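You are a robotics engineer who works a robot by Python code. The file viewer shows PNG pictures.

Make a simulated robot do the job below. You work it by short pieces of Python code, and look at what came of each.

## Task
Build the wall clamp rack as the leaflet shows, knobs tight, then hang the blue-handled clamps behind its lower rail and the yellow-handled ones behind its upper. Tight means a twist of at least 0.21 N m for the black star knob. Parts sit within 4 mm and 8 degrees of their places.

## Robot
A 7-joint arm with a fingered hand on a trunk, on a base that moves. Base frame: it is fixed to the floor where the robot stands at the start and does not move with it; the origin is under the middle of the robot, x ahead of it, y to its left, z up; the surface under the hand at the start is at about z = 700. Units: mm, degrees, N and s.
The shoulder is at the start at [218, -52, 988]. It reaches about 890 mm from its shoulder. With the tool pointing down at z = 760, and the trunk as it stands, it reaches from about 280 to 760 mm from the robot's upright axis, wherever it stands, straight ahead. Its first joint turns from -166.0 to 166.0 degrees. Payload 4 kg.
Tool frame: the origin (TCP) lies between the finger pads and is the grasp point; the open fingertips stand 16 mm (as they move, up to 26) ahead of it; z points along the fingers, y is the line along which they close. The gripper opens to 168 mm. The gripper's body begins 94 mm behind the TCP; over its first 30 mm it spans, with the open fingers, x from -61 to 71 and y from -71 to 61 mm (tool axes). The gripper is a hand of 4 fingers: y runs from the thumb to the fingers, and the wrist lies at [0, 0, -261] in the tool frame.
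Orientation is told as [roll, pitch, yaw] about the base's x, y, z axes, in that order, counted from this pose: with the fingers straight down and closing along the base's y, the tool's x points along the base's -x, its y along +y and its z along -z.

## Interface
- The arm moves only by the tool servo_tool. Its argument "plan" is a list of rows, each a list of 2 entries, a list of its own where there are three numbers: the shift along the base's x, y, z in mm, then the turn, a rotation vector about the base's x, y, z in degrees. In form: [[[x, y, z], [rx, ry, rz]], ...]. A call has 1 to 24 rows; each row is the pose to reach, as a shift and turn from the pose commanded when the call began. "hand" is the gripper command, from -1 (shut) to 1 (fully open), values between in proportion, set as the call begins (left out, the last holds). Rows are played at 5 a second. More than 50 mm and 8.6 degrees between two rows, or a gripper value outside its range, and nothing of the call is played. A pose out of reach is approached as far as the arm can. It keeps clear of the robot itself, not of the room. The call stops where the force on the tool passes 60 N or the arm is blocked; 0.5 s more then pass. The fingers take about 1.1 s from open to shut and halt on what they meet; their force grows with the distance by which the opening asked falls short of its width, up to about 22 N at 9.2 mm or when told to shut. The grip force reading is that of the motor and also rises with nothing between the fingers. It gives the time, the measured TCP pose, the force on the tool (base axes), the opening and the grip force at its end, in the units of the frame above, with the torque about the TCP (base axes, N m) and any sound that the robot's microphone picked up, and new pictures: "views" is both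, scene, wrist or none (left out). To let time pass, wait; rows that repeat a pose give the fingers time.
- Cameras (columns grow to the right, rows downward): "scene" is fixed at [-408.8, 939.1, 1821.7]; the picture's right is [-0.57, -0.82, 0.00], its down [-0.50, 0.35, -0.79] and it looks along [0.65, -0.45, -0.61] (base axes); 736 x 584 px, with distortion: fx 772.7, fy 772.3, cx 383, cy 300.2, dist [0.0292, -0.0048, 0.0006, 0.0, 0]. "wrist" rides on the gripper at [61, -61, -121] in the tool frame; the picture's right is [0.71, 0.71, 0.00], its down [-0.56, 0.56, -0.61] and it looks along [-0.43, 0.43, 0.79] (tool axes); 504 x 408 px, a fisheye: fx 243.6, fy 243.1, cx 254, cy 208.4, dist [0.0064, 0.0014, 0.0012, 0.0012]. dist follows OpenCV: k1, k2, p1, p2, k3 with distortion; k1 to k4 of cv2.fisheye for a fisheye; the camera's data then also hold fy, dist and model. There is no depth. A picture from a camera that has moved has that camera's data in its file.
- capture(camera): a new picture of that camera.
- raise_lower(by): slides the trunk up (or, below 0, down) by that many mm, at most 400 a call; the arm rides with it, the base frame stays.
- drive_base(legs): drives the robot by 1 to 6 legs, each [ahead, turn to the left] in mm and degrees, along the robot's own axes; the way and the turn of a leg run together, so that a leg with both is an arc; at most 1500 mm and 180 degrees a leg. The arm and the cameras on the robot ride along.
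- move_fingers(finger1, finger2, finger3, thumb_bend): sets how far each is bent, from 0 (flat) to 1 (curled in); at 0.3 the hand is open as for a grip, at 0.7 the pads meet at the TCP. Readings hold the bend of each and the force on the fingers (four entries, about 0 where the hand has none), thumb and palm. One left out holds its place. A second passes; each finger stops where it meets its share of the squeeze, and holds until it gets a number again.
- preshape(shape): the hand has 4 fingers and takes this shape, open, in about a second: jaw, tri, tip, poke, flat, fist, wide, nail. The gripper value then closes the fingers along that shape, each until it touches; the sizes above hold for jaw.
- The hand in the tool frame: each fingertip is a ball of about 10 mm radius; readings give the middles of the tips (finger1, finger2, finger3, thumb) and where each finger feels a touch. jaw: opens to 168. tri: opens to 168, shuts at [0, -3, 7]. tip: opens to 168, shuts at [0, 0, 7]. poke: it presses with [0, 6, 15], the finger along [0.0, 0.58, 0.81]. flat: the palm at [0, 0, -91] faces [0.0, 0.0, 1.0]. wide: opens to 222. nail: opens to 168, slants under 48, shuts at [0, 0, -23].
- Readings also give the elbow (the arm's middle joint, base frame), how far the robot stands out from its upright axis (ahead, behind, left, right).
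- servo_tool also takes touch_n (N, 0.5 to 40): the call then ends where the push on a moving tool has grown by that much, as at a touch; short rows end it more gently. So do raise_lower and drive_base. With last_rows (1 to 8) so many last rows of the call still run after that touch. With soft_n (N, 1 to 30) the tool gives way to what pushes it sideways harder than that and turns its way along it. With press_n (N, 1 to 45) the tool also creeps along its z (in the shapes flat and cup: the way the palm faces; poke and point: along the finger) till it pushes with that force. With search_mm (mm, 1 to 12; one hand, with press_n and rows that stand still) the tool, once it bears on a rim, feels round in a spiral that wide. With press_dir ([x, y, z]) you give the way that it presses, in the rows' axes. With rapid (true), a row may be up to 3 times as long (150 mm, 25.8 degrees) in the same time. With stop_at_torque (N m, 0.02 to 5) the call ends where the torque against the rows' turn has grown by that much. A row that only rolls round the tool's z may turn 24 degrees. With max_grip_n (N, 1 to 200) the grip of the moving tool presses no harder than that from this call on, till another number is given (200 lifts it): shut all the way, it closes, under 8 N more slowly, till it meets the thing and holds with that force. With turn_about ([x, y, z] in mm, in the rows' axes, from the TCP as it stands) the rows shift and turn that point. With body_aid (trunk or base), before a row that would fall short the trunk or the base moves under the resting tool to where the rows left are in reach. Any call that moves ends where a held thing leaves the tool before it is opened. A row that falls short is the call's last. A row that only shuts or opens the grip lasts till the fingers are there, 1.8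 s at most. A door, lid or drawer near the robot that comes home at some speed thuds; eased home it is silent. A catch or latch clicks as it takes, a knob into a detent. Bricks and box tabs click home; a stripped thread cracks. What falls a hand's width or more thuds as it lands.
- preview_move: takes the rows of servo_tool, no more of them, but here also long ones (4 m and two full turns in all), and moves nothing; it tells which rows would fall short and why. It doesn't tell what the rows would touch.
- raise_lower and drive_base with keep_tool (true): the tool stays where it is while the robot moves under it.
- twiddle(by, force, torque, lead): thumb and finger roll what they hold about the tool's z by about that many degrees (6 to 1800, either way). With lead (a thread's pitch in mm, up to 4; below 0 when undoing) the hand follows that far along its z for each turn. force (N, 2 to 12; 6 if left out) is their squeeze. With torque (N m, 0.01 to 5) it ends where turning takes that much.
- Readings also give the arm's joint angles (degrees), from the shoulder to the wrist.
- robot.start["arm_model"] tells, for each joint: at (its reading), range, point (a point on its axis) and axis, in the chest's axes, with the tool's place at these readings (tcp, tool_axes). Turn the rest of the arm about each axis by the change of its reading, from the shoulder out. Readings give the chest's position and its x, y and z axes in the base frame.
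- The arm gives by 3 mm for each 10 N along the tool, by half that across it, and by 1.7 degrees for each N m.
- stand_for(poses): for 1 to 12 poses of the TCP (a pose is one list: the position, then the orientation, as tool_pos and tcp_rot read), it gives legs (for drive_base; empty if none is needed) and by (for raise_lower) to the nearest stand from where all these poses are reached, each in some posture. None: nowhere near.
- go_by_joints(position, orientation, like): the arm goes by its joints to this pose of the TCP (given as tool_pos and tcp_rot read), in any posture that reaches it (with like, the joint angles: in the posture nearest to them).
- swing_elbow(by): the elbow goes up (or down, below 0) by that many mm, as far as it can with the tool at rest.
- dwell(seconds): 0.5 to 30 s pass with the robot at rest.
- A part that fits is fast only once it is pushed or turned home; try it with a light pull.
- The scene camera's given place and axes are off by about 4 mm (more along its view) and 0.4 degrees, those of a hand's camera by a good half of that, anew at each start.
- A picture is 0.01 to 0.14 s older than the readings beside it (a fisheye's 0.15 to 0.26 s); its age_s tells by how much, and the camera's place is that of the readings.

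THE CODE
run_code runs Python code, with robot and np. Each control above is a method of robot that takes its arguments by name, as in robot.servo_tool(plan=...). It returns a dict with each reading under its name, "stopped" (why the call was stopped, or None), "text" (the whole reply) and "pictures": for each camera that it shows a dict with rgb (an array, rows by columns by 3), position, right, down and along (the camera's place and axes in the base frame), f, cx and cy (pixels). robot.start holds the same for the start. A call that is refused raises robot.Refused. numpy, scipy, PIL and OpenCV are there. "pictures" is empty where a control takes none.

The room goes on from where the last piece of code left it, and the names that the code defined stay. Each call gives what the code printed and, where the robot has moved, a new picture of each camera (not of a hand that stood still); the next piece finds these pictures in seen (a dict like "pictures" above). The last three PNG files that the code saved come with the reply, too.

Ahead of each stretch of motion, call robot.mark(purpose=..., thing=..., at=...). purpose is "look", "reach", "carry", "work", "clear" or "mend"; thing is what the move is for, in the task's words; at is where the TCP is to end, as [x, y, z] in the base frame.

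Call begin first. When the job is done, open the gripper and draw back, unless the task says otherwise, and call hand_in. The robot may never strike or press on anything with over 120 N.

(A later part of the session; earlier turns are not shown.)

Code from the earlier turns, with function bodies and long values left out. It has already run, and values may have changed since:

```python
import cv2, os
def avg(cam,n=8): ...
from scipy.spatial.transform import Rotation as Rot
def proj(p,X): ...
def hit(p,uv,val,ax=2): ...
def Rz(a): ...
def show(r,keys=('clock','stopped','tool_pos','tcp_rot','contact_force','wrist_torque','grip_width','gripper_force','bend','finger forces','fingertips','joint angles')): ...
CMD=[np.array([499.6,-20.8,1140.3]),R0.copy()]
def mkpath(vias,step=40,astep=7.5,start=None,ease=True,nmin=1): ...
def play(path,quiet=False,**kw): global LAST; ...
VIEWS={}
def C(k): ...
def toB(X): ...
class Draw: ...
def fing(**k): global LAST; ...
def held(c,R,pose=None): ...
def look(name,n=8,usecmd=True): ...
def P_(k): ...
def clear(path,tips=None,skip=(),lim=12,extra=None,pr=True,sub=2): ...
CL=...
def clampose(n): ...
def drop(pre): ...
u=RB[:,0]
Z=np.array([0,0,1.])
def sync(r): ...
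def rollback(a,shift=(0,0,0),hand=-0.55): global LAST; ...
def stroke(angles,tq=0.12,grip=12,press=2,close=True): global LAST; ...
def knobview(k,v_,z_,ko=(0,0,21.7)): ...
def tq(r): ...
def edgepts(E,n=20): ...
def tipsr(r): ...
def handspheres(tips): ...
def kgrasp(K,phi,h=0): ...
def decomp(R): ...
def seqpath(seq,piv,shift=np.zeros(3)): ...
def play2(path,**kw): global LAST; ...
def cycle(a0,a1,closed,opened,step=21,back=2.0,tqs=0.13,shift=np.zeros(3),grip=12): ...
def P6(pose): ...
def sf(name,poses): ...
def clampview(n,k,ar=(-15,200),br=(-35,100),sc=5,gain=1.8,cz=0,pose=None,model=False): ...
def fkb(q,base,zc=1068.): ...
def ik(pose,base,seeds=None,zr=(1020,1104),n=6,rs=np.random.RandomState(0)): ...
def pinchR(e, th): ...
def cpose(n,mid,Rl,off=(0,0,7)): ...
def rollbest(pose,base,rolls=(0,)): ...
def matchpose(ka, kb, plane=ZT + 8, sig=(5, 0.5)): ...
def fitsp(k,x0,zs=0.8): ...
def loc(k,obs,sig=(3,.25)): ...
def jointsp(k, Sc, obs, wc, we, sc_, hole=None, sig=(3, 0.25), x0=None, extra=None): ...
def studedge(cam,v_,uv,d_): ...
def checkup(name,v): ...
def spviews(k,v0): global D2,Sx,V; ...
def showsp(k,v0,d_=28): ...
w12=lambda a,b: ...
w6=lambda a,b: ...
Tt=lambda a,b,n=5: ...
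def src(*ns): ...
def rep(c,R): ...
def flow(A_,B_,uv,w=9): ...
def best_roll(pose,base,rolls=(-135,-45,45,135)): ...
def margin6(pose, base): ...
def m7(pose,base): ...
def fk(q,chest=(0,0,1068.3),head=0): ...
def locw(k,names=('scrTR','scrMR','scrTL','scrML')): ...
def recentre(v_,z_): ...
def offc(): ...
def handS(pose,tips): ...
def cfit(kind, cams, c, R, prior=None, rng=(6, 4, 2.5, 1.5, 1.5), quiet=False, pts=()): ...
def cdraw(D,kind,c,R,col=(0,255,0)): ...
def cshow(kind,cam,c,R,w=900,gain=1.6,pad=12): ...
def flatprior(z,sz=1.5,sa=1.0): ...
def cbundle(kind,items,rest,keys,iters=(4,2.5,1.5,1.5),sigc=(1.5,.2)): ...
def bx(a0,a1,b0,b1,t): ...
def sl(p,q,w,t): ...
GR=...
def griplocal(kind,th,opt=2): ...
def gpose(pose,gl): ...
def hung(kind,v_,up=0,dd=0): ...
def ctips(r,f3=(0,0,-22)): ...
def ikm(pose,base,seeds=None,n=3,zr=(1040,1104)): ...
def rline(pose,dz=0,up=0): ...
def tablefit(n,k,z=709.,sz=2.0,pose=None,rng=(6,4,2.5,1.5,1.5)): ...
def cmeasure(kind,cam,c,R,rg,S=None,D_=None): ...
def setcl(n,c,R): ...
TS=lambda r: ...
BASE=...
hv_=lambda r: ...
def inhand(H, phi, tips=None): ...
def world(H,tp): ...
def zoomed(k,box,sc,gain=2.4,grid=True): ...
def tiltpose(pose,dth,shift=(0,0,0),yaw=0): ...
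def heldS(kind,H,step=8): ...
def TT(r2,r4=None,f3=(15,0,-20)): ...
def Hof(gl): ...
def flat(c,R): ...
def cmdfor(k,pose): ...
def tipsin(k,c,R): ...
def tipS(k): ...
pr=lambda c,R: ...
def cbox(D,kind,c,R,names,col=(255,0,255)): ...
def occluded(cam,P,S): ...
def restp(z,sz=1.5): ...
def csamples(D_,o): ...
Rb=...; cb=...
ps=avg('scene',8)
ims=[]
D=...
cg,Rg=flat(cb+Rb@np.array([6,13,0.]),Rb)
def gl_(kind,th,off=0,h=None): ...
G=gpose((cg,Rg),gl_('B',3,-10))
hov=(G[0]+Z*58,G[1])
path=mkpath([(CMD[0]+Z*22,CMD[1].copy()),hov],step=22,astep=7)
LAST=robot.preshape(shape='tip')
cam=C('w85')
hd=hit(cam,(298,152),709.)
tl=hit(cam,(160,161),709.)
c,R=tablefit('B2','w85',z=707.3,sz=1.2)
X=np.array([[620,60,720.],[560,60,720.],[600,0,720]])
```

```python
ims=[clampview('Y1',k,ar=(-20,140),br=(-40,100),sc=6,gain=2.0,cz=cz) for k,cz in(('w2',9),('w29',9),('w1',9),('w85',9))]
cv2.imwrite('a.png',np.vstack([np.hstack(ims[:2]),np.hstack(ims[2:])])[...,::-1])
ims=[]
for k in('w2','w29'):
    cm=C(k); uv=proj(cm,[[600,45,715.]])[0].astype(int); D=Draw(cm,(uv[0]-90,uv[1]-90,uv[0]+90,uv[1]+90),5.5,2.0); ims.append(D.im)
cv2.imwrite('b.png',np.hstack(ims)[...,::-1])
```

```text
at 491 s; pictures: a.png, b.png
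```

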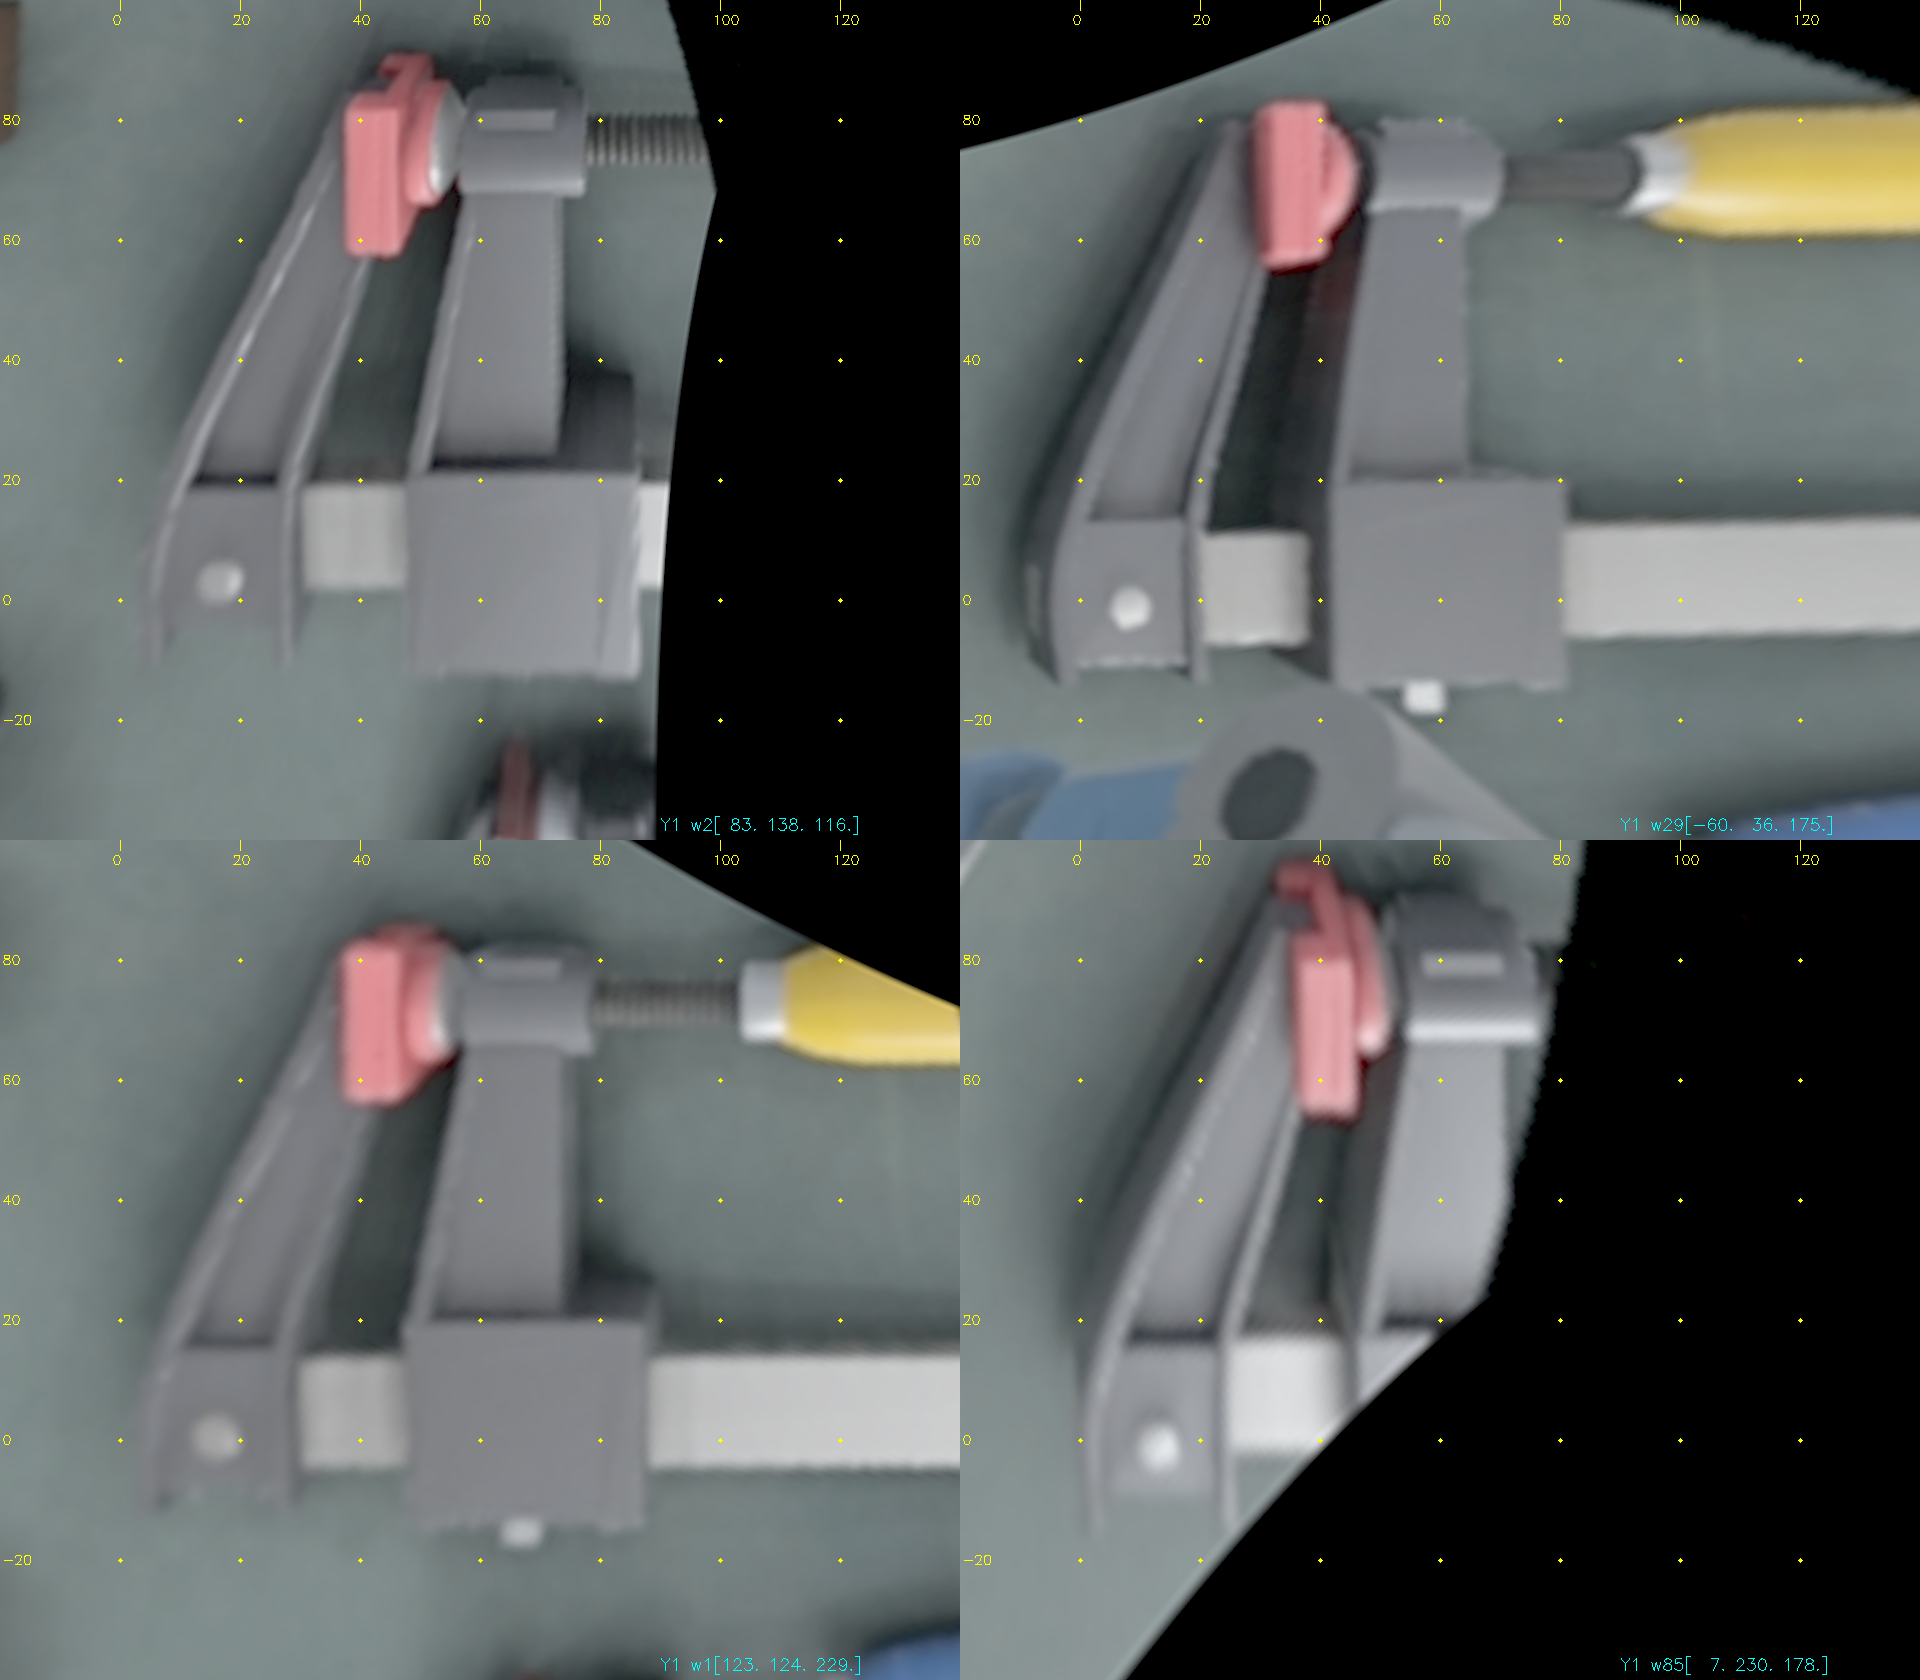

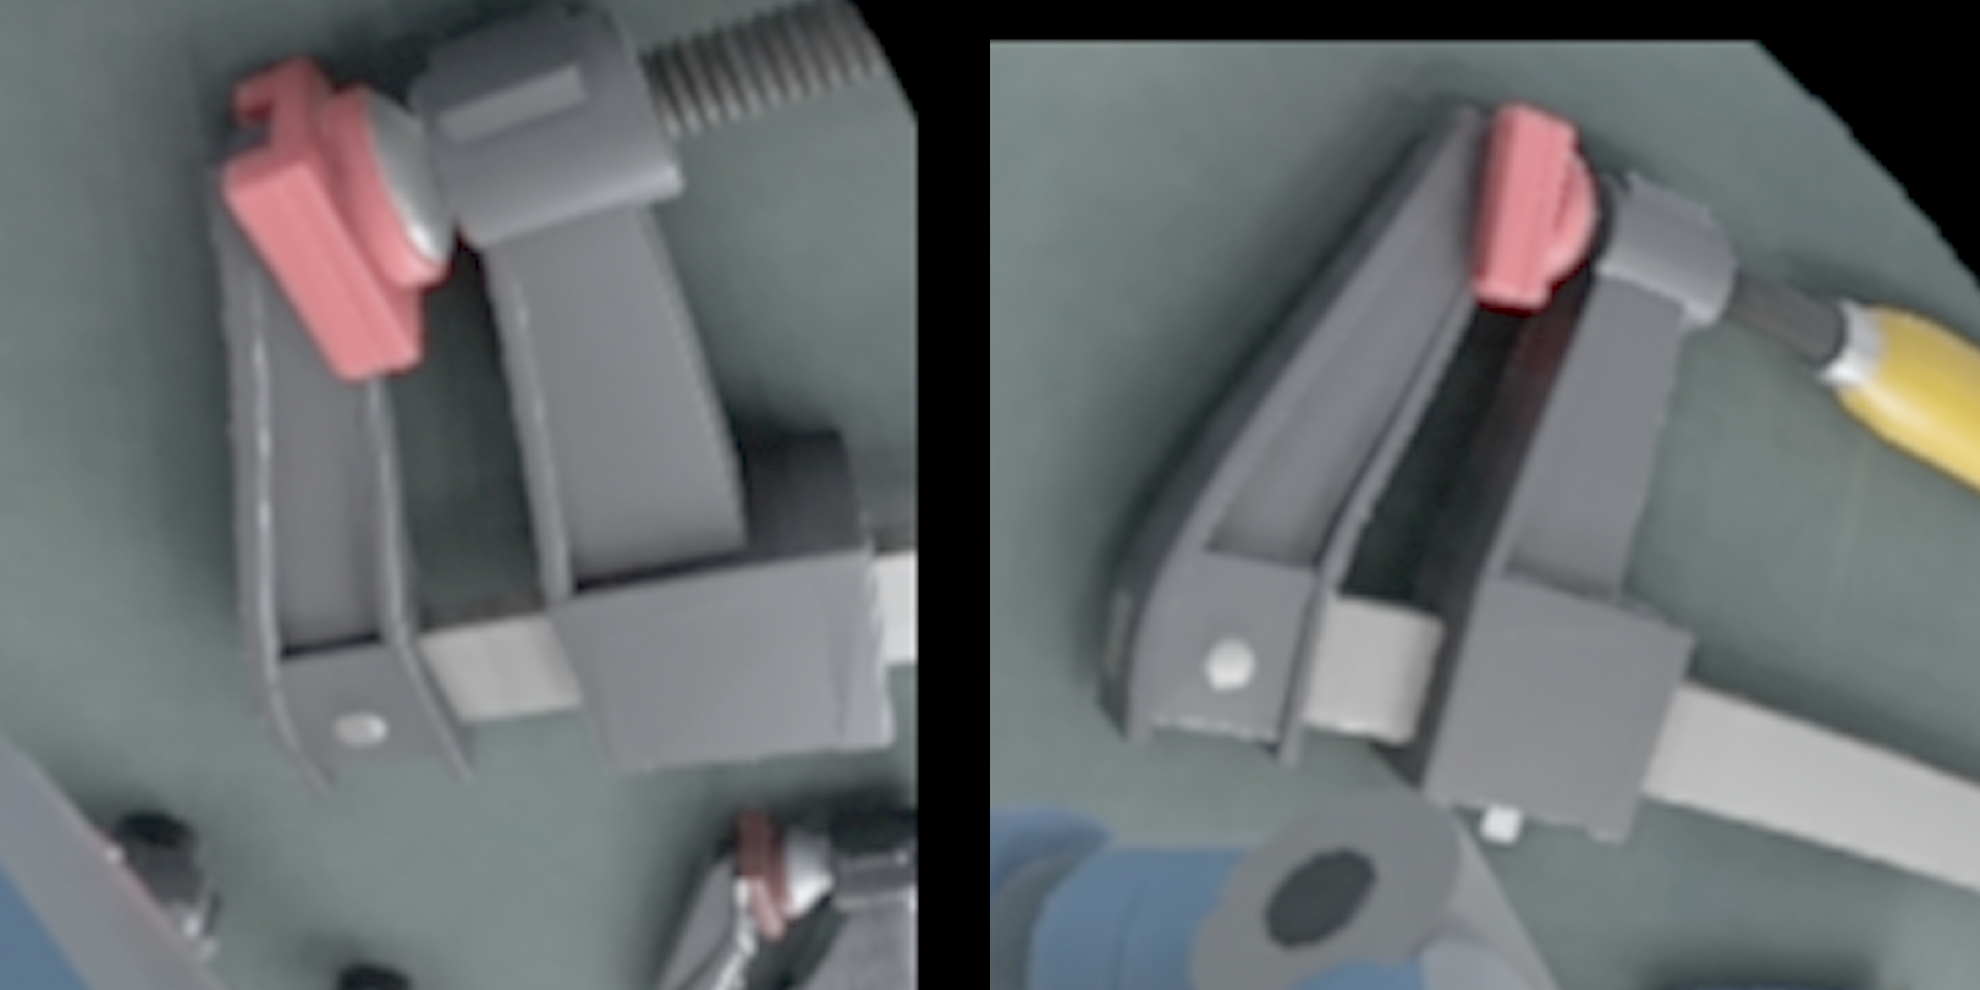

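```python
setcl('B1',*tablefit('B1','w80',z=707.3))
GR1=dict(lo=np.array([59.2,-15.4]),hi=np.array([6.0,30.8]))
def gl_(kind,th,off=0,h=None,g2=None):
    g={**GR[kind],**(g2 or {})}; e=(g['hi']-g['lo'])/np.linalg.norm(g['hi']-g['lo']); Rl=pinchR(e,th); mid=np.r_[(g['hi']+g['lo'])/2+off*e,g['h'] if h is None else h]
    return mid-Rl@np.array([0,0,7.]),Rl
def cpz(n,z=707.3): c,R=clampose(n); c[2]=z; return c,R
q0=np.array(LAST['joint angles'])
for off in(-14,-17,-20):
    G=gpose(cpz('B1'),gl_('B',4,off,g2=GR1)); hov=(G[0]+Z*55,G[1])
    print(off,ikm(G,BASE,seeds=[q0],n=0),clear(mkpath([hov]),TS(41-off),lim=14,pr=False),clear([hov,G],TS(41-off),lim=14,pr=False,skip=('table',),sub=6))
ts=np.array([robot.capture(camera='wrist').get('wrist_torque',[np.nan]*3) for i in range(3)]); print(ts)
```

```text
fisheye {'bar': (32, 0.05), 'handle': (18, 0.13), 'hend': (3, 0.38), 'neck': (4, 0.6), 'tail': (5, 0.1)}
B1 w80 [766.04  70.06 707.32] -89.8 [1.   1.68]
-14 (50, array([ 11.66, -10.38,  50.66,  97.23,   2.91,  28.99, -51.92])) {'wall': (3.5, 'f3t', 5)} {'wall': (3.5, 'f3t', 0), 'B1fj2': (3.5, 'f2t', 1)}
-17 (49, array([ 11.56,  -9.91,  50.56,  97.76,   2.87,  28.55, -52.26])) {'wall': (5.7, 'f3t', 5)} {'wall': (5.7, 'f3t', 0), 'B1fj2': (3.5, 'f2t', 1)}
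-20 (49, array([ 11.95, -10.12,  50.36,  98.27,   2.85,  28.23, -52.41])) {'wall': (7.9, 'f3t', 4)} {'wall': (7.9, 'f3t', 0), 'B1fj2': (3.5, 'f2t', 1)}
[[nan nan nan]
 [nan nan nan]
 [nan nan nan]]
at 491 s; pictures: none, as the robot has not moved
```

```python
gl=gl_('B',4,-18,g2=GR1); G=gpose(cpz('B1'),gl); hov=(G[0]+Z*50-u*4,G[1])
robot.mark(purpose='reach',thing='blue-handled clamp',at=G[0].tolist())
path=mkpath([hov],step=32); path+=[path[-1]]
r=play(path,hand=hv_(60))
look('w86'); c,R=tablefit('B1','w86',z=707.3,sz=1.2); setcl('B1',c,R)
cv2.imwrite('a.png',cshow('B',C('w86'),c,R,1200,1.8).im[...,::-1])
```

```text
clock=492.6; stopped=None; tool_pos=[757.4, 24.0, 765.0]; tcp_rot=[-0.6, -4.0, -40.6]; contact_force=[-0.4, -0.3, 0.2]; wrist_torque=[-0.01, 0.01, 0.0]; grip_width=100.8; gripper_force=0.0; bend=[0.05, 0.46, 0.04, 0.46]; finger forces=[0.0, 0.0, 0.1, 0.0, 0.0, 0.0]; fingertips=[[124.2, -0.3, -13.8], [0.6, 59.8, 6.5], [-124.6, 0.2, -12.7], [0.0, -59.7, 6.7]]; joint angles=[2.1, 3.2, 42.6, 101.2, 3.3, 33.3, -56.6]
  err [-0.38  0.29 -3.28] [-0.45  0.39  0.09]
   fisheye {'bar': (17, 0.05), 'handle': (17, 0.07), 'head': (3, 0.0), 'neck': (10, 0.35)}
B1 w86 [767.74  72.66 706.25] -89.6 [0.85 1.68]
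at 493 s; pictures: scene, wrist, a.png
```

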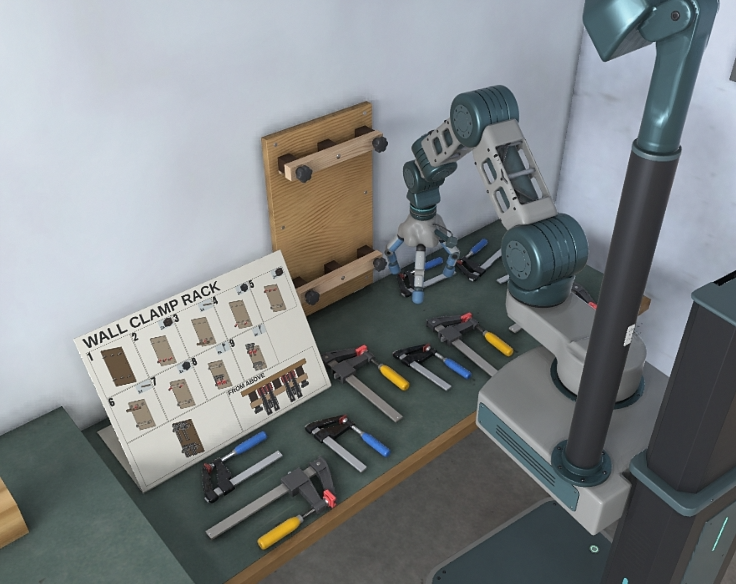

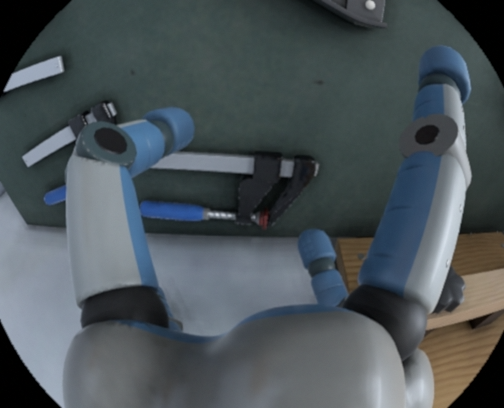

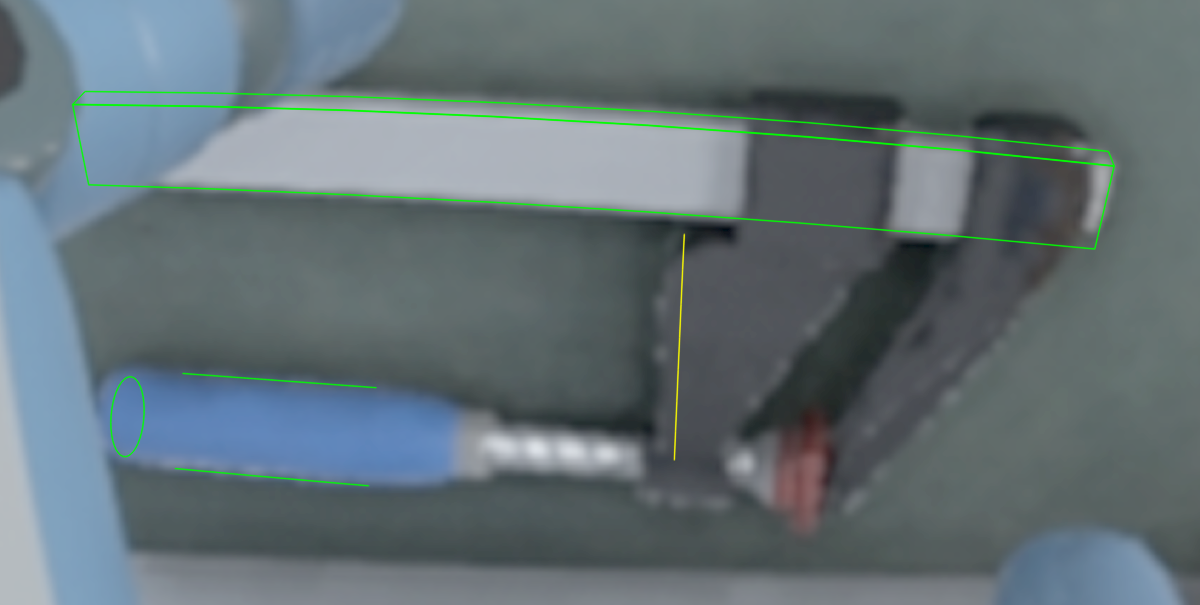

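```python
def topv(k,c,R,kind='B',marks=(),cz=5.5,ar=(-20,100),br=(-35,75),sc=8):
    im=clampview(kind+'x',k,ar,br,sc,2.0,cz,pose=(c,R))
    for m in marks: cv2.circle(im,(int((m[0]-ar[0])*sc),int((br[1]-m[1])*sc)),int(8*sc),(0,255,0),1)
    return im
cv2.imwrite('a.png',np.hstack([topv('w86',c,R,marks=(GR1['lo'],GR1['hi'])),topv('w85',*tablefit('B2','w85',z=707.3,sz=1.2),marks=(GR1['lo'],GR1['hi']))])[...,::-1])
print(P_('w86')[0]-CMD[0],P_('w86')[0]-np.array(LAST['tool_pos']))
```

```text
fisheye {'bar': (18, 0.22), 'handle': (8, 0.06), 'head': (3, 0.0), 'neck': (10, 0.51)}
B2 w85 [ 722.64 -101.69  705.89] -71.2 [0.84 1.45]
[ 0.45 -0.42 -1.87] [ 0.83 -0.7   1.42]
at 493 s; pictures: a.png
```

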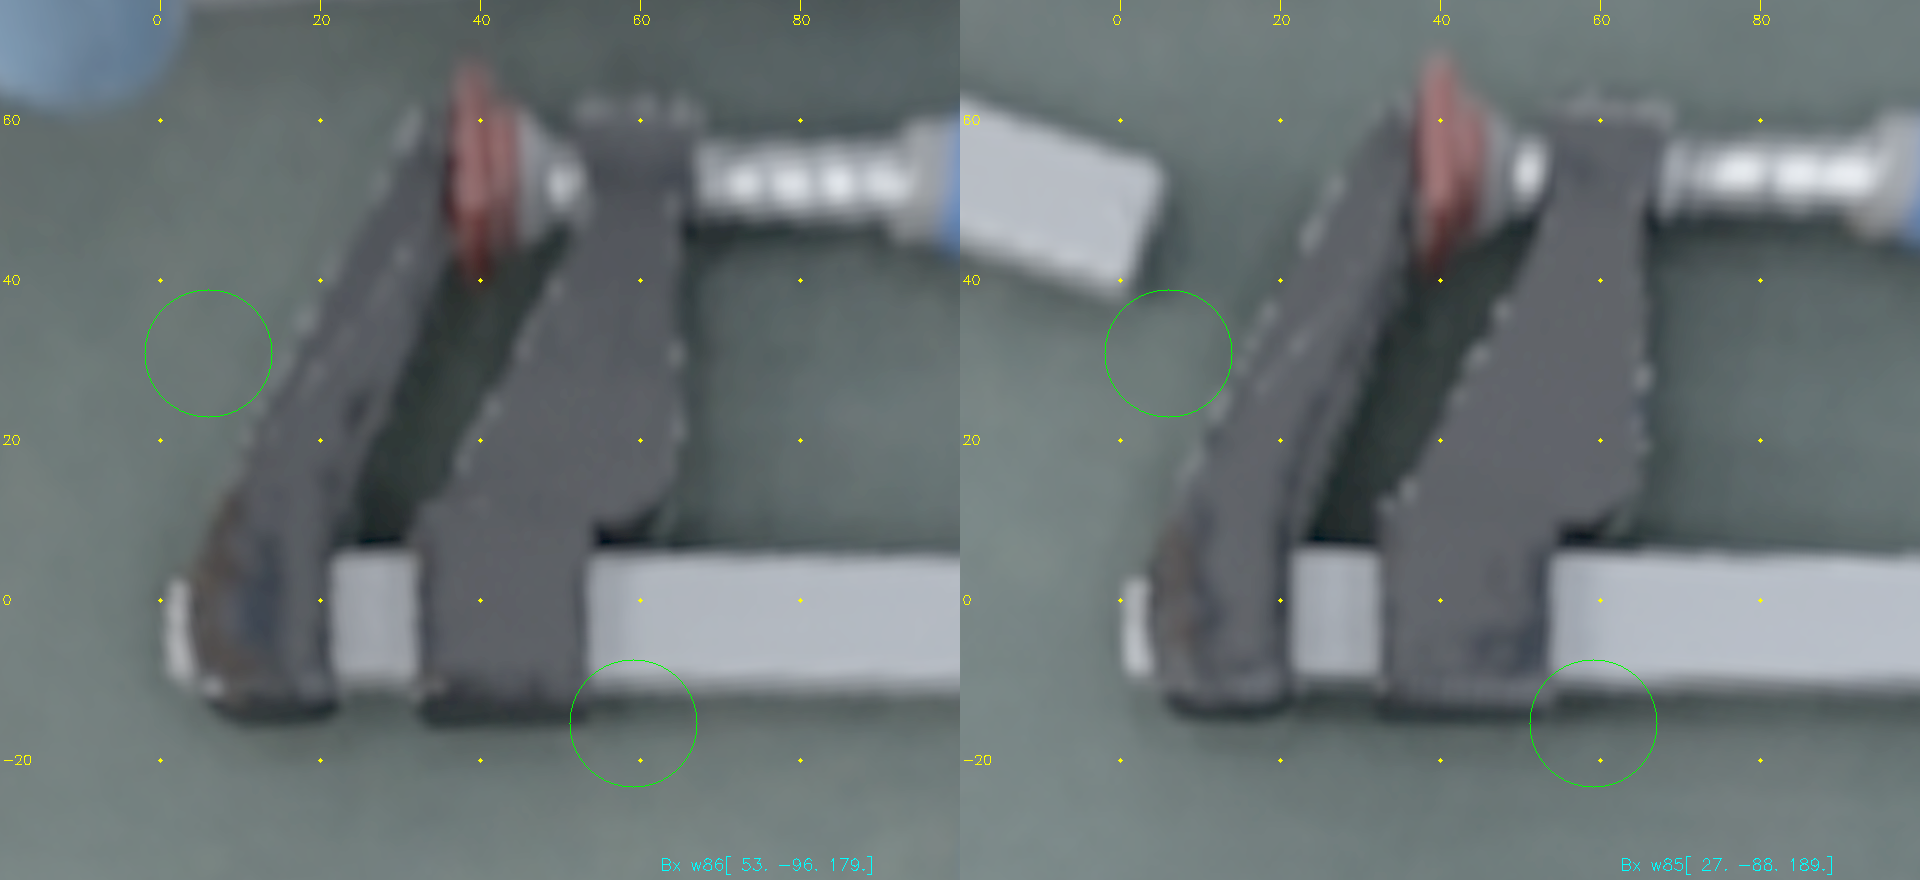

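```python
def mbias(k):
    # where the hand is by the readings, against the command, with the height left to the touch
    return P_(k)[0]-VIEWS[k]['cmd'][0]
G=gpose(flat(c,R),gl); Gc=(G[0]-mbias('w86')*[1,1,0],G[1]); print(Gc[0],toB(Gc[0]+Gc[1]@np.array([-124,0,-13])))
path=mkpath([(Gc[0]+Z*25,Gc[1]),(Gc[0]+Z*7,Gc[1])],step=16)
r=play(path,quiet=True)
print(r['tool_pos'],r['contact_force'],r['finger forces'])
r=play2([(Gc[0]+Z*d_,Gc[1]) for d_ in (5,3.5,2,1,0,-1,-2,-3,-4)],touch_n=1.5); print(r.get('touch'),r['tool_pos'],r['tcp_rot'])
look('w87'); c,R=tablefit('B1','w87',z=707,sz=1.2); print(tipsin('w87',c,R))
```

```text
[763.17  27.17 717.23] [  -3.63 -290.43  738.85]
[762.9, 26.2, 723.3] [-0.2, 0.6, 0.1] [0.1, 0.0, 0.0, 0.1, 0.0, 0.0]
495.3 stopped in row 5: the force on the tool changed by as much as was asked; the commanded pose now lies on the row's line, as far along as the tool got F [ 0.62  0.13 -0.1 ] tq -0.011 tcp [  78.62 -201.59  717.  ] fk [  79.65 -201.08  718.38] [ -7.1  86.  -54.1] [2.0, 2.8, 51.4, 97.1, 3.1, 28.5, -55.8] [0.0, 0.5, 0.0, 0.0, 0.0, 0.0] None
[None, [5.7, 64.1, 17.2], None, None] [764.7, 26.3, 717.0] [-0.5, -4.0, -40.5]
   fisheye {'bar': (16, 0.05), 'handle': (3, 0.26), 'head': (3, 0.1), 'neck': (10, 0.41)}
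B1 w87 [766.36  70.3  706.69] -89.4 [0.83 1.94]
[[-37.6 -95.6  19.4]
 [ -0.8  37.2   2.1]
 [125.7  92.   26.7]
 [ 89.5 -41.    4.3]]
at 495 s; pictures: scene, wrist
```

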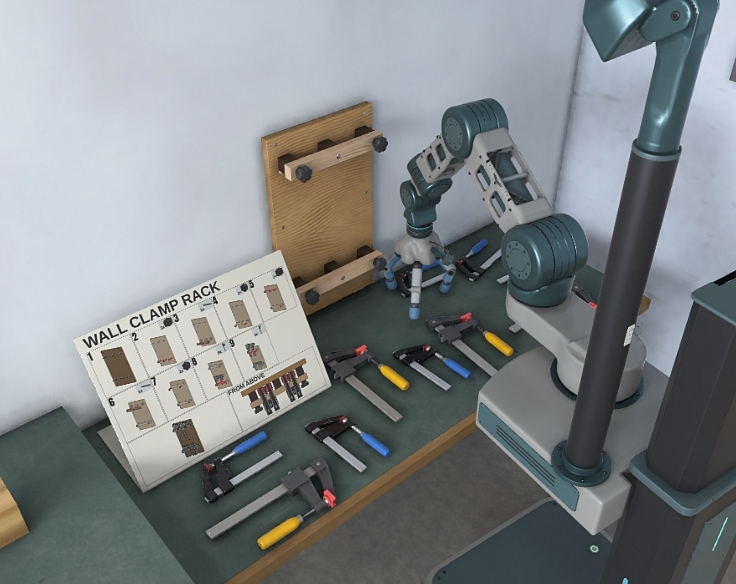

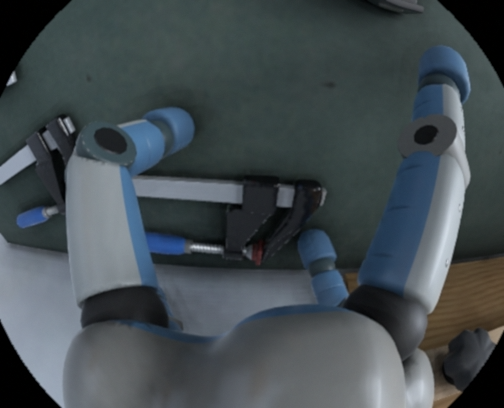

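```python
def st(r=None):
    r=r or LAST; t=np.array(r['fingertips']); tc=r.get('touch') or [None]*4
    print(r['clock'],r['shape'],'pos',r['tool_pos'],r['tcp_rot'],'F',r.get('mean force') or r['contact_force'],'tq',r['wrist_torque'],'bend',r['bend'],'ff',r['finger forces'],'tips',t.round(1).tolist(),'touch-tip',[None if x is None else (np.array(x)-t[i]).round(1).tolist() for i,x in enumerate(tc)],r['stopped'],r.get('sound'))
r=play([(CMD[0]+Z*0.3,CMD[1].copy())]*8,hand=-1,max_grip_n=200,quiet=True); st()
```

```text
499.0 tip pos [764.2, 25.9, 717.1] [-0.4, -3.9, -40.5] F [-0.21, 0.14, 0.43] tq [0.03, 0.01, 0.04] bend [0.22, 0.5, 0.17, 0.65] ff [0.4, 20.1, 0.1, 0.0, 20.6, 0.1] tips [[104.0, 0.0, 1.9], [-0.2, 52.7, 7.2], [-107.8, -0.1, 0.2], [-0.1, -17.3, 5.5]] touch-tip [[0.6, -0.3, 9.0], [-1.4, -5.8, 0.2], None, [0.3, 6.4, 0.7]] None None
at 499 s; pictures: scene, wrist
```

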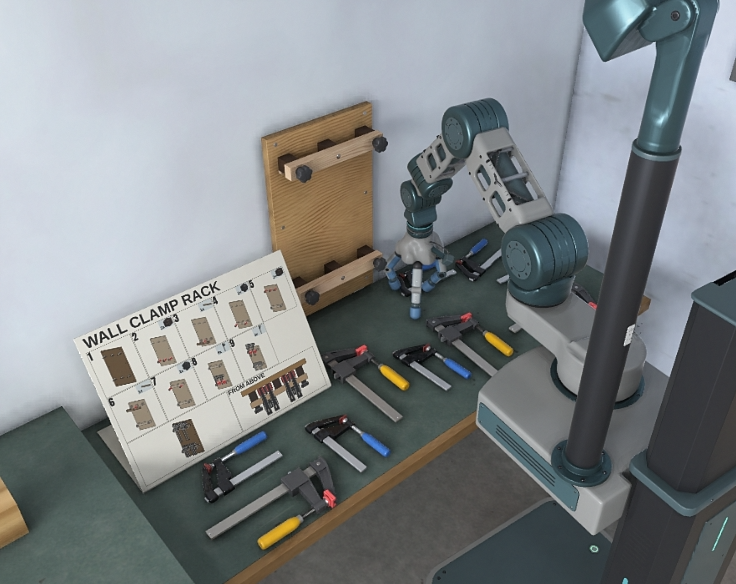

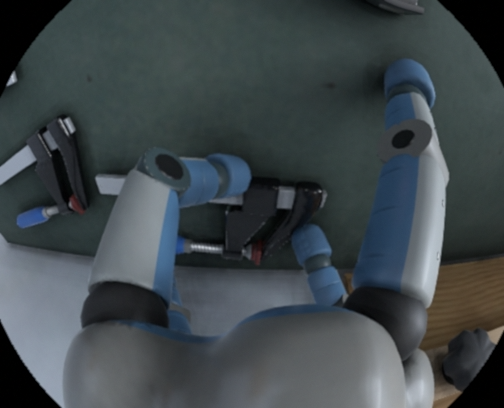

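```python
fing(finger1=0.06,finger3=0.12); st()
look('w88'); c,R=tablefit('B1','w88',z=707,sz=1.2); H0=held(c,R,P_('w88')); print(tipsin('w88',c,R)); drop('B1')
robot.mark(purpose='carry',thing='blue-handled clamp',at=[655,70,745])
path=[(CMD[0]+Z*z_-u*x_,CMD[1].copy()) for z_,x_ in((3,0),(9,1),(17,3),(26,7),(33,12),(38,17))]
r=play(path,quiet=True); st()
look('w89')
def handfit(kind,k,H,phi=0,mask=None,scene=None,sig=(1.5,1.5,12)):
    tp=P_(k); t=VIEWS[k]['tips']; m=tp[0]+tp[1]@((t[1]+t[3])/2); c0,R0=world(inhand(H,phi,t),tp); ml=R0.T@(m-c0)
    def pr(c,R):
        w=tp[1].T@np.degrees(Rot.from_matrix(R@R0.T).as_rotvec()); return np.r_[(c+R@ml-m)/sig[0],w/[sig[1],sig[2],sig[1]]]
    cams=[(C(k),handS(tp,t) if mask is None else mask,.5,1)]
    if scene is not None: cams.append((C(scene),None,1.,.4))
    c,R=cfit(kind,cams,c0,R0,pr,rng=(7,5,3,2,1.5,1.5)); Hn=held(c,R,tp)
    z=Hn[1][2]; print(k,'theta',round(np.degrees(np.arccos(-Hn[1][2,2])),1),'clamp incline',np.degrees(R[2,:2]).round(1),'tips',tipsin(k,c,R)[[1,3]].tolist())
    return Hn
H1=handfit('B','w89',H0); cv2.imwrite('a.png',cshow('B',C('w89'),*world(H1,P_('w89')),1200,1.8).im[...,::-1])
```

```text
clock=500.0; stopped=None; contact_force=[0.0, 0.2, 1.1]; grip_width=110.0; bend=[0.06, 0.5, 0.11, 0.66]; finger forces=[0.0, 19.6, 0.1, 0.0, 19.5, 0.0]; fingertips=[[122.0, 0.4, -10.7], [0.3, 51.1, 6.3], [-117.3, -0.6, -7.5], [-0.6, -17.5, 5.9]]
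500.0 fingers pos [764.3, 25.9, 717.1] [-0.4, -3.9, -40.5] F [0.06, 0.64, 0.01] tq [0.03, -0.01, 0.05] bend [0.06, 0.5, 0.11, 0.66] ff [0.0, 19.6, 0.1, 0.0, 19.5, 0.0] tips [[122.0, 0.4, -10.7], [0.3, 51.1, 6.3], [-117.3, -0.6, -7.5], [-0.6, -17.5, 5.9]] touch-tip [None, [-1.1, -5.4, 0.9], None, [1.7, 5.7, 1.7]] None None
   fisheye {'bar': (7, 0.05), 'head': (3, 0.01), 'neck': (6, 0.38), 'tail': (1, 0.2)}
B1 w88 [765.62  68.96 707.51] -90.3 [0.89 1.84]
[[-35.8 -94.   15.6]
 [  4.5  31.9   1.9]
 [119.3  88.1  20.6]
 [ 57.4 -11.7   3.5]]
501.6 fingers pos [745.6, 24.1, 755.7] [-0.5, -4.0, -40.6] F [-0.4, 0.2, -1.5] tq [0.09, 0.04, 0.02] bend [0.06, 0.5, 0.1, 0.66] ff [0.0, 18.2, 0.0, 0.0, 20.0, 0.1] tips [[123.0, 0.7, -11.3], [0.3, 51.1, 6.3], [-117.3, -0.6, -7.5], [-0.6, -17.5, 5.9]] touch-tip [None, [-1.0, -6.4, 1.4], None, [1.4, 5.2, 1.7]] None None
   fisheye {'bar': (2, 0.28), 'head': (3, 0.12), 'neck': (6, 0.4), 'tail': (4, 0.2)}
w89 theta 5.7 clamp incline [-0.4 -1.9] tips [[5.9, 32.0, 2.0], [58.8, -11.8, 2.0]]
at 502 s; pictures: scene, wrist, a.png
```

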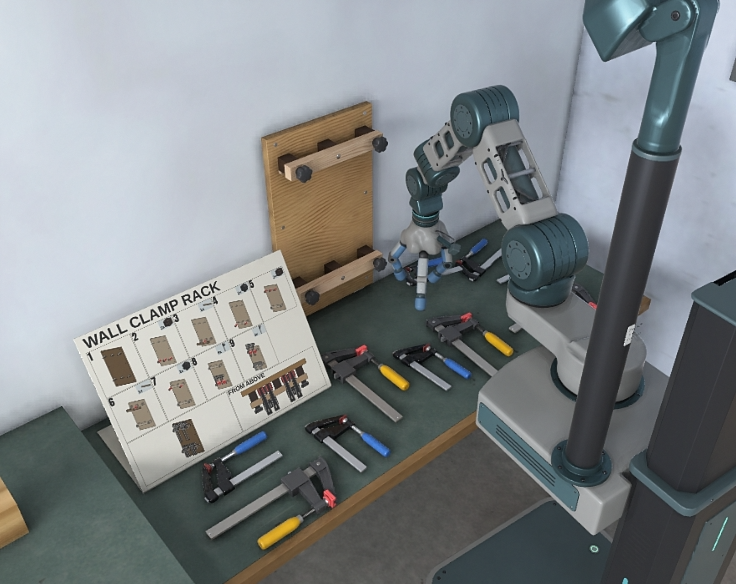

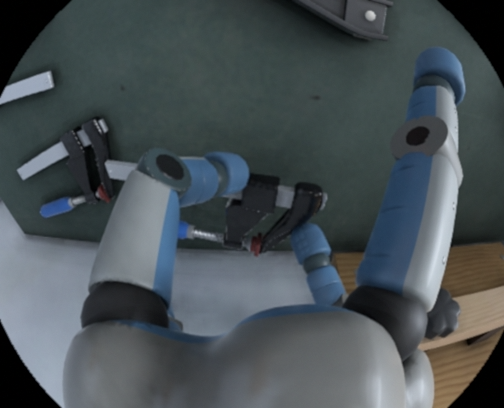

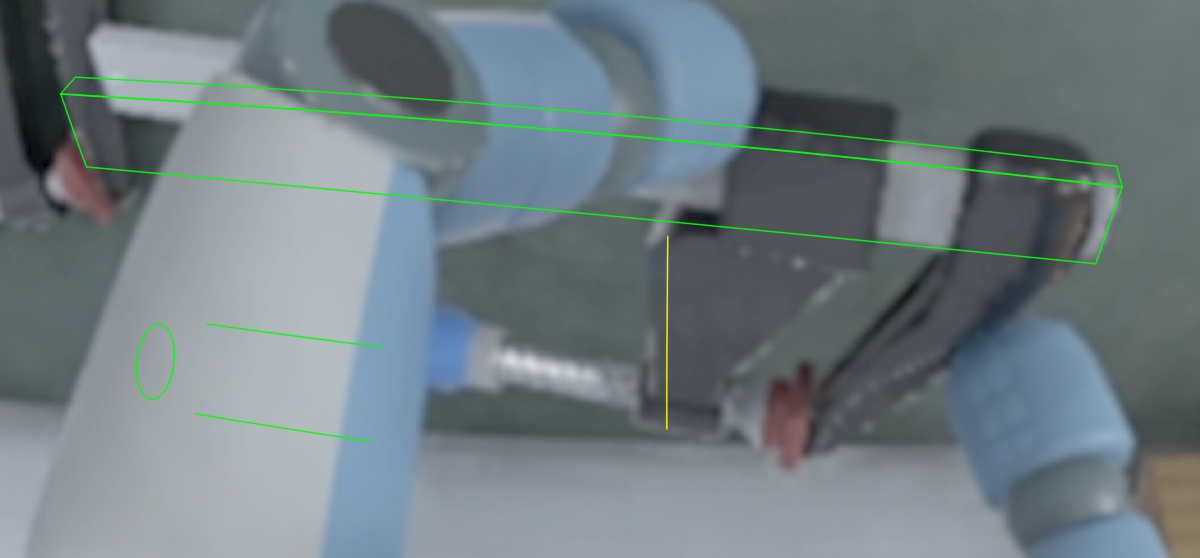

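```python
def softS(k,shrink=4.5):
    S=handS(P_(k),VIEWS[k]['tips']); S[:,3]-=shrink; return S
def score(kind,cam,c,R,S):
    L,q,n,lb,ok=cmeasure(kind,cam,c,R,2.5,S); e=((proj(cam,c+L@R.T)-q)*n).sum(1); return (np.exp(-e**2/2)*np.where(lb=='tail',2,1)).sum()
def redpad(cam,uv,rad=14):
    im=cam['rgb'].astype(float); Y,X=np.mgrid[:im.shape[0],:im.shape[1]]
    w=np.clip((im[...,0]-np.maximum(im[...,1],im[...,2]))/(im[...,0]+10)-.15,0,.2)*(np.hypot(X-uv[0],Y-uv[1])<rad)
    return np.array([(w*X).sum(),(w*Y).sum()])/max(w.sum(),1e-9),w.sum()
for k,(cc,RR) in (('w86',tablefit('B1','w86',z=707.3,sz=1.2)),('w87',tablefit('B1','w87',z=707,sz=1.2)),('w85',tablefit('B2','w85',z=707.3,sz=1.2))):
    uv,w=redpad(C(k),proj(C(k),cc+RR@np.array([40,57,0.]))[0]); X=hit(C(k),uv,cc[2]+2); print(k,(X-cc)@RR,w)
c7,R7=tablefit('B1','w87',z=707,sz=1.2)
pr7=lambda c,R:np.r_[restp(707,1.2)(c,R),(c-c7)[:2]/2.5]
c8,R8=cfit('B',[(C('w88'),softS('w88'),.5,1)],c7,R7,pr7,rng=(4,3,2,1.5),pts=[(C('w88'),(40.5,56,2),redpad(C('w88'),proj(C('w88'),c7+R7@np.array([40,57,0.]))[0])[0],1.)]); print(c8,tipsin('w88',c8,R8)[[1,3]].tolist())
H0=held(c8,R8,P_('w88'))
print([(ph,round(score('B',C('w89'),*world(inhand(H0,ph),P_('w89')),softS('w89')),1)) for ph in range(0,26,2)])
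cv2.imwrite('a.png',np.vstack([cv2.resize(cshow('B',C('w88'),c8,R8,1200,1.8).im,(1200,560)),cv2.resize(cshow('B',C('w89'),*world(inhand(H0,10),P_('w89')),1200,1.8).im,(1200,560))])[...,::-1])
```

```text
fisheye {'bar': (17, 0.05), 'handle': (17, 0.07), 'head': (3, 0.0), 'neck': (10, 0.35)}
B1 w86 [767.73  72.66 706.25] -89.6 [0.85 1.69]
   fisheye {'bar': (16, 0.05), 'handle': (3, 0.26), 'head': (3, 0.1), 'neck': (10, 0.41)}
B1 w87 [766.36  70.3  706.69] -89.4 [0.83 1.94]
   fisheye {'bar': (18, 0.22), 'handle': (8, 0.06), 'head': (3, 0.0), 'neck': (10, 0.51)}
B2 w85 [ 722.64 -101.69  705.89] -71.2 [0.84 1.45]
w86 [39.61 57.19 -0.27] 25.327379421414395
w87 [39.18 55.6  -0.46] 34.66308384681859
w85 [41.21 58.41 -0.08] 22.907673178245403
   fisheye {'bar': (16, 0.05), 'handle': (3, 0.26), 'head': (3, 0.1), 'neck': (10, 0.41)}
B1 w87 [766.36  70.3  706.69] -89.4 [0.83 1.94]
   fisheye {'bar': (9, 0.06), 'head': (3, 0.01), 'neck': (8, 0.25), 'tail': (5, 0.08)}
[765.1   68.69 708.21] [[4.2, 32.4, 1.3], [57.2, -11.2, 2.7]]
[(0, np.float64(8.2)), (2, np.float64(11.7)), (4, np.float64(12.6)), (6, np.float64(10.8)), (8, np.float64(8.3)), (10, np.float64(17.2)), (12, np.float64(22.4)), (14, np.float64(10.9)), (16, np.float64(5.4)), (18, np.float64(5.2)), (20, np.float64(7.8)), (22, np.float64(9.3)), (24, np.float64(5.5))]
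at 502 s; pictures: a.png
```

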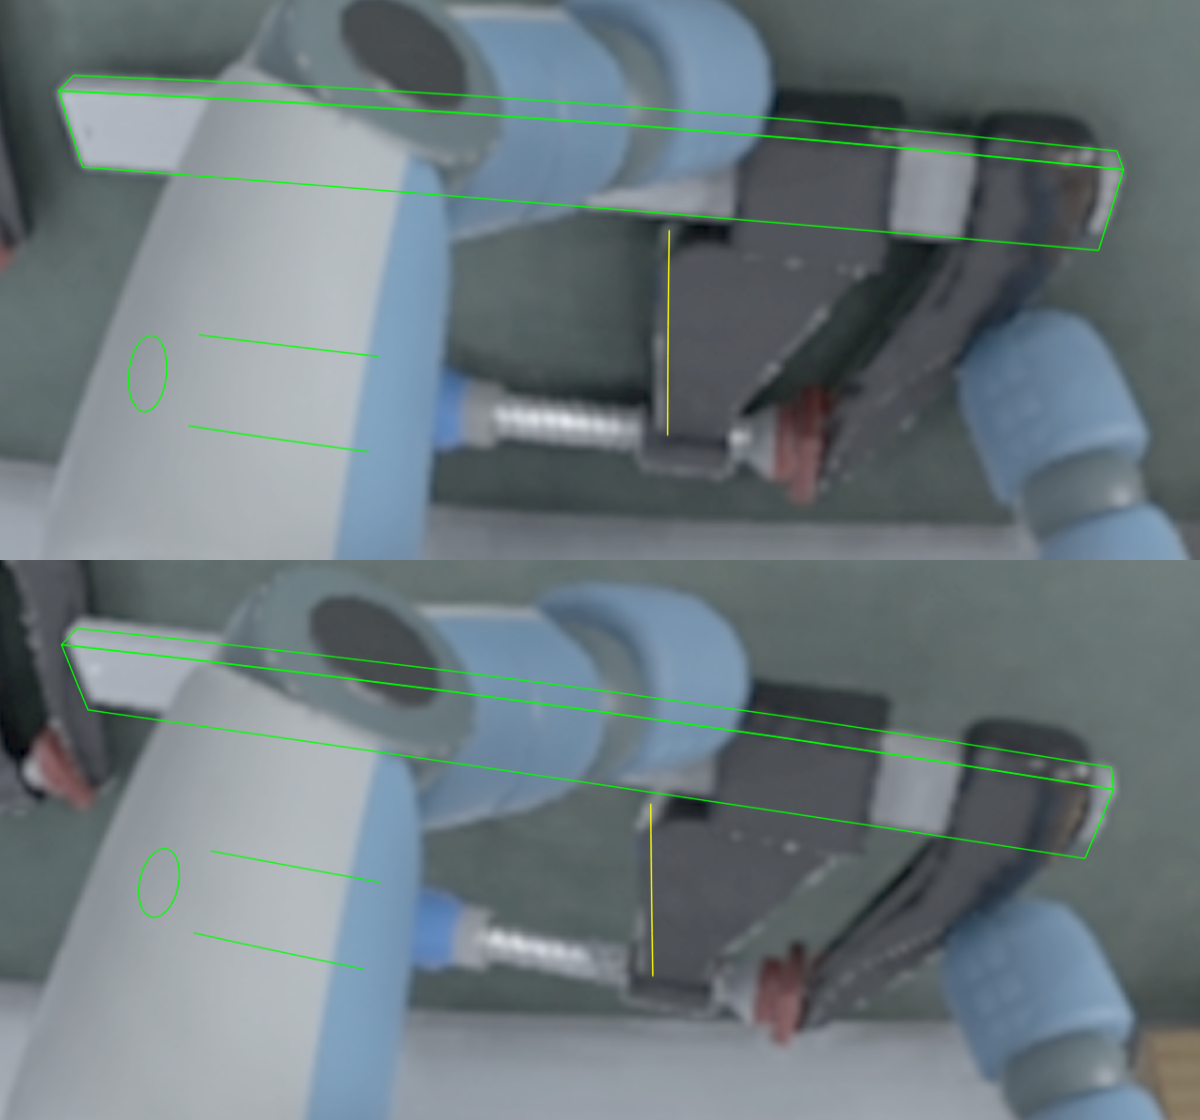

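```python
H1=handfit('B','w89',H0,11.5,mask=softS('w89'))
ims=[]
for k in('w80','w85','w86','w89','w2','w29'):
    cm=C(k); uv=proj(cm,[[634,74,721.]])[0].astype(int); box=(uv[0]-35,uv[1]-30,uv[0]+35,uv[1]+30); D=zoomed(k,box,9,2.0); cv2.putText(D.im,k,(500,520),0,1,(0,255,255),2); ims.append(D.im); print(k,box,D.im.shape)
cv2.imwrite('a.png',np.vstack([np.hstack(ims[:3]),np.hstack(ims[3:])])[...,::-1])
```

```text
fisheye {'bar': (9, 0.06), 'head': (3, 0.14), 'neck': (5, 0.08), 'tail': (5, 0.01)}
w89 theta 12.0 clamp incline [-5.8 -5.5] tips [[4.4, 32.8, 1.0], [57.5, -10.5, 3.2]]
w80 (np.int64(424), np.int64(28), np.int64(494), np.int64(88)) (540, 630, 3)
w85 (np.int64(451), np.int64(114), np.int64(521), np.int64(174)) (540, 630, 3)
w86 (np.int64(323), np.int64(-27), np.int64(393), np.int64(33)) (540, 630, 3)
w89 (np.int64(325), np.int64(-11), np.int64(395), np.int64(49)) (540, 630, 3)
w2 (np.int64(360), np.int64(166), np.int64(430), np.int64(226)) (540, 630, 3)
w29 (np.int64(308), np.int64(78), np.int64(378), np.int64(138)) (540, 630, 3)
at 502 s; pictures: a.png
```

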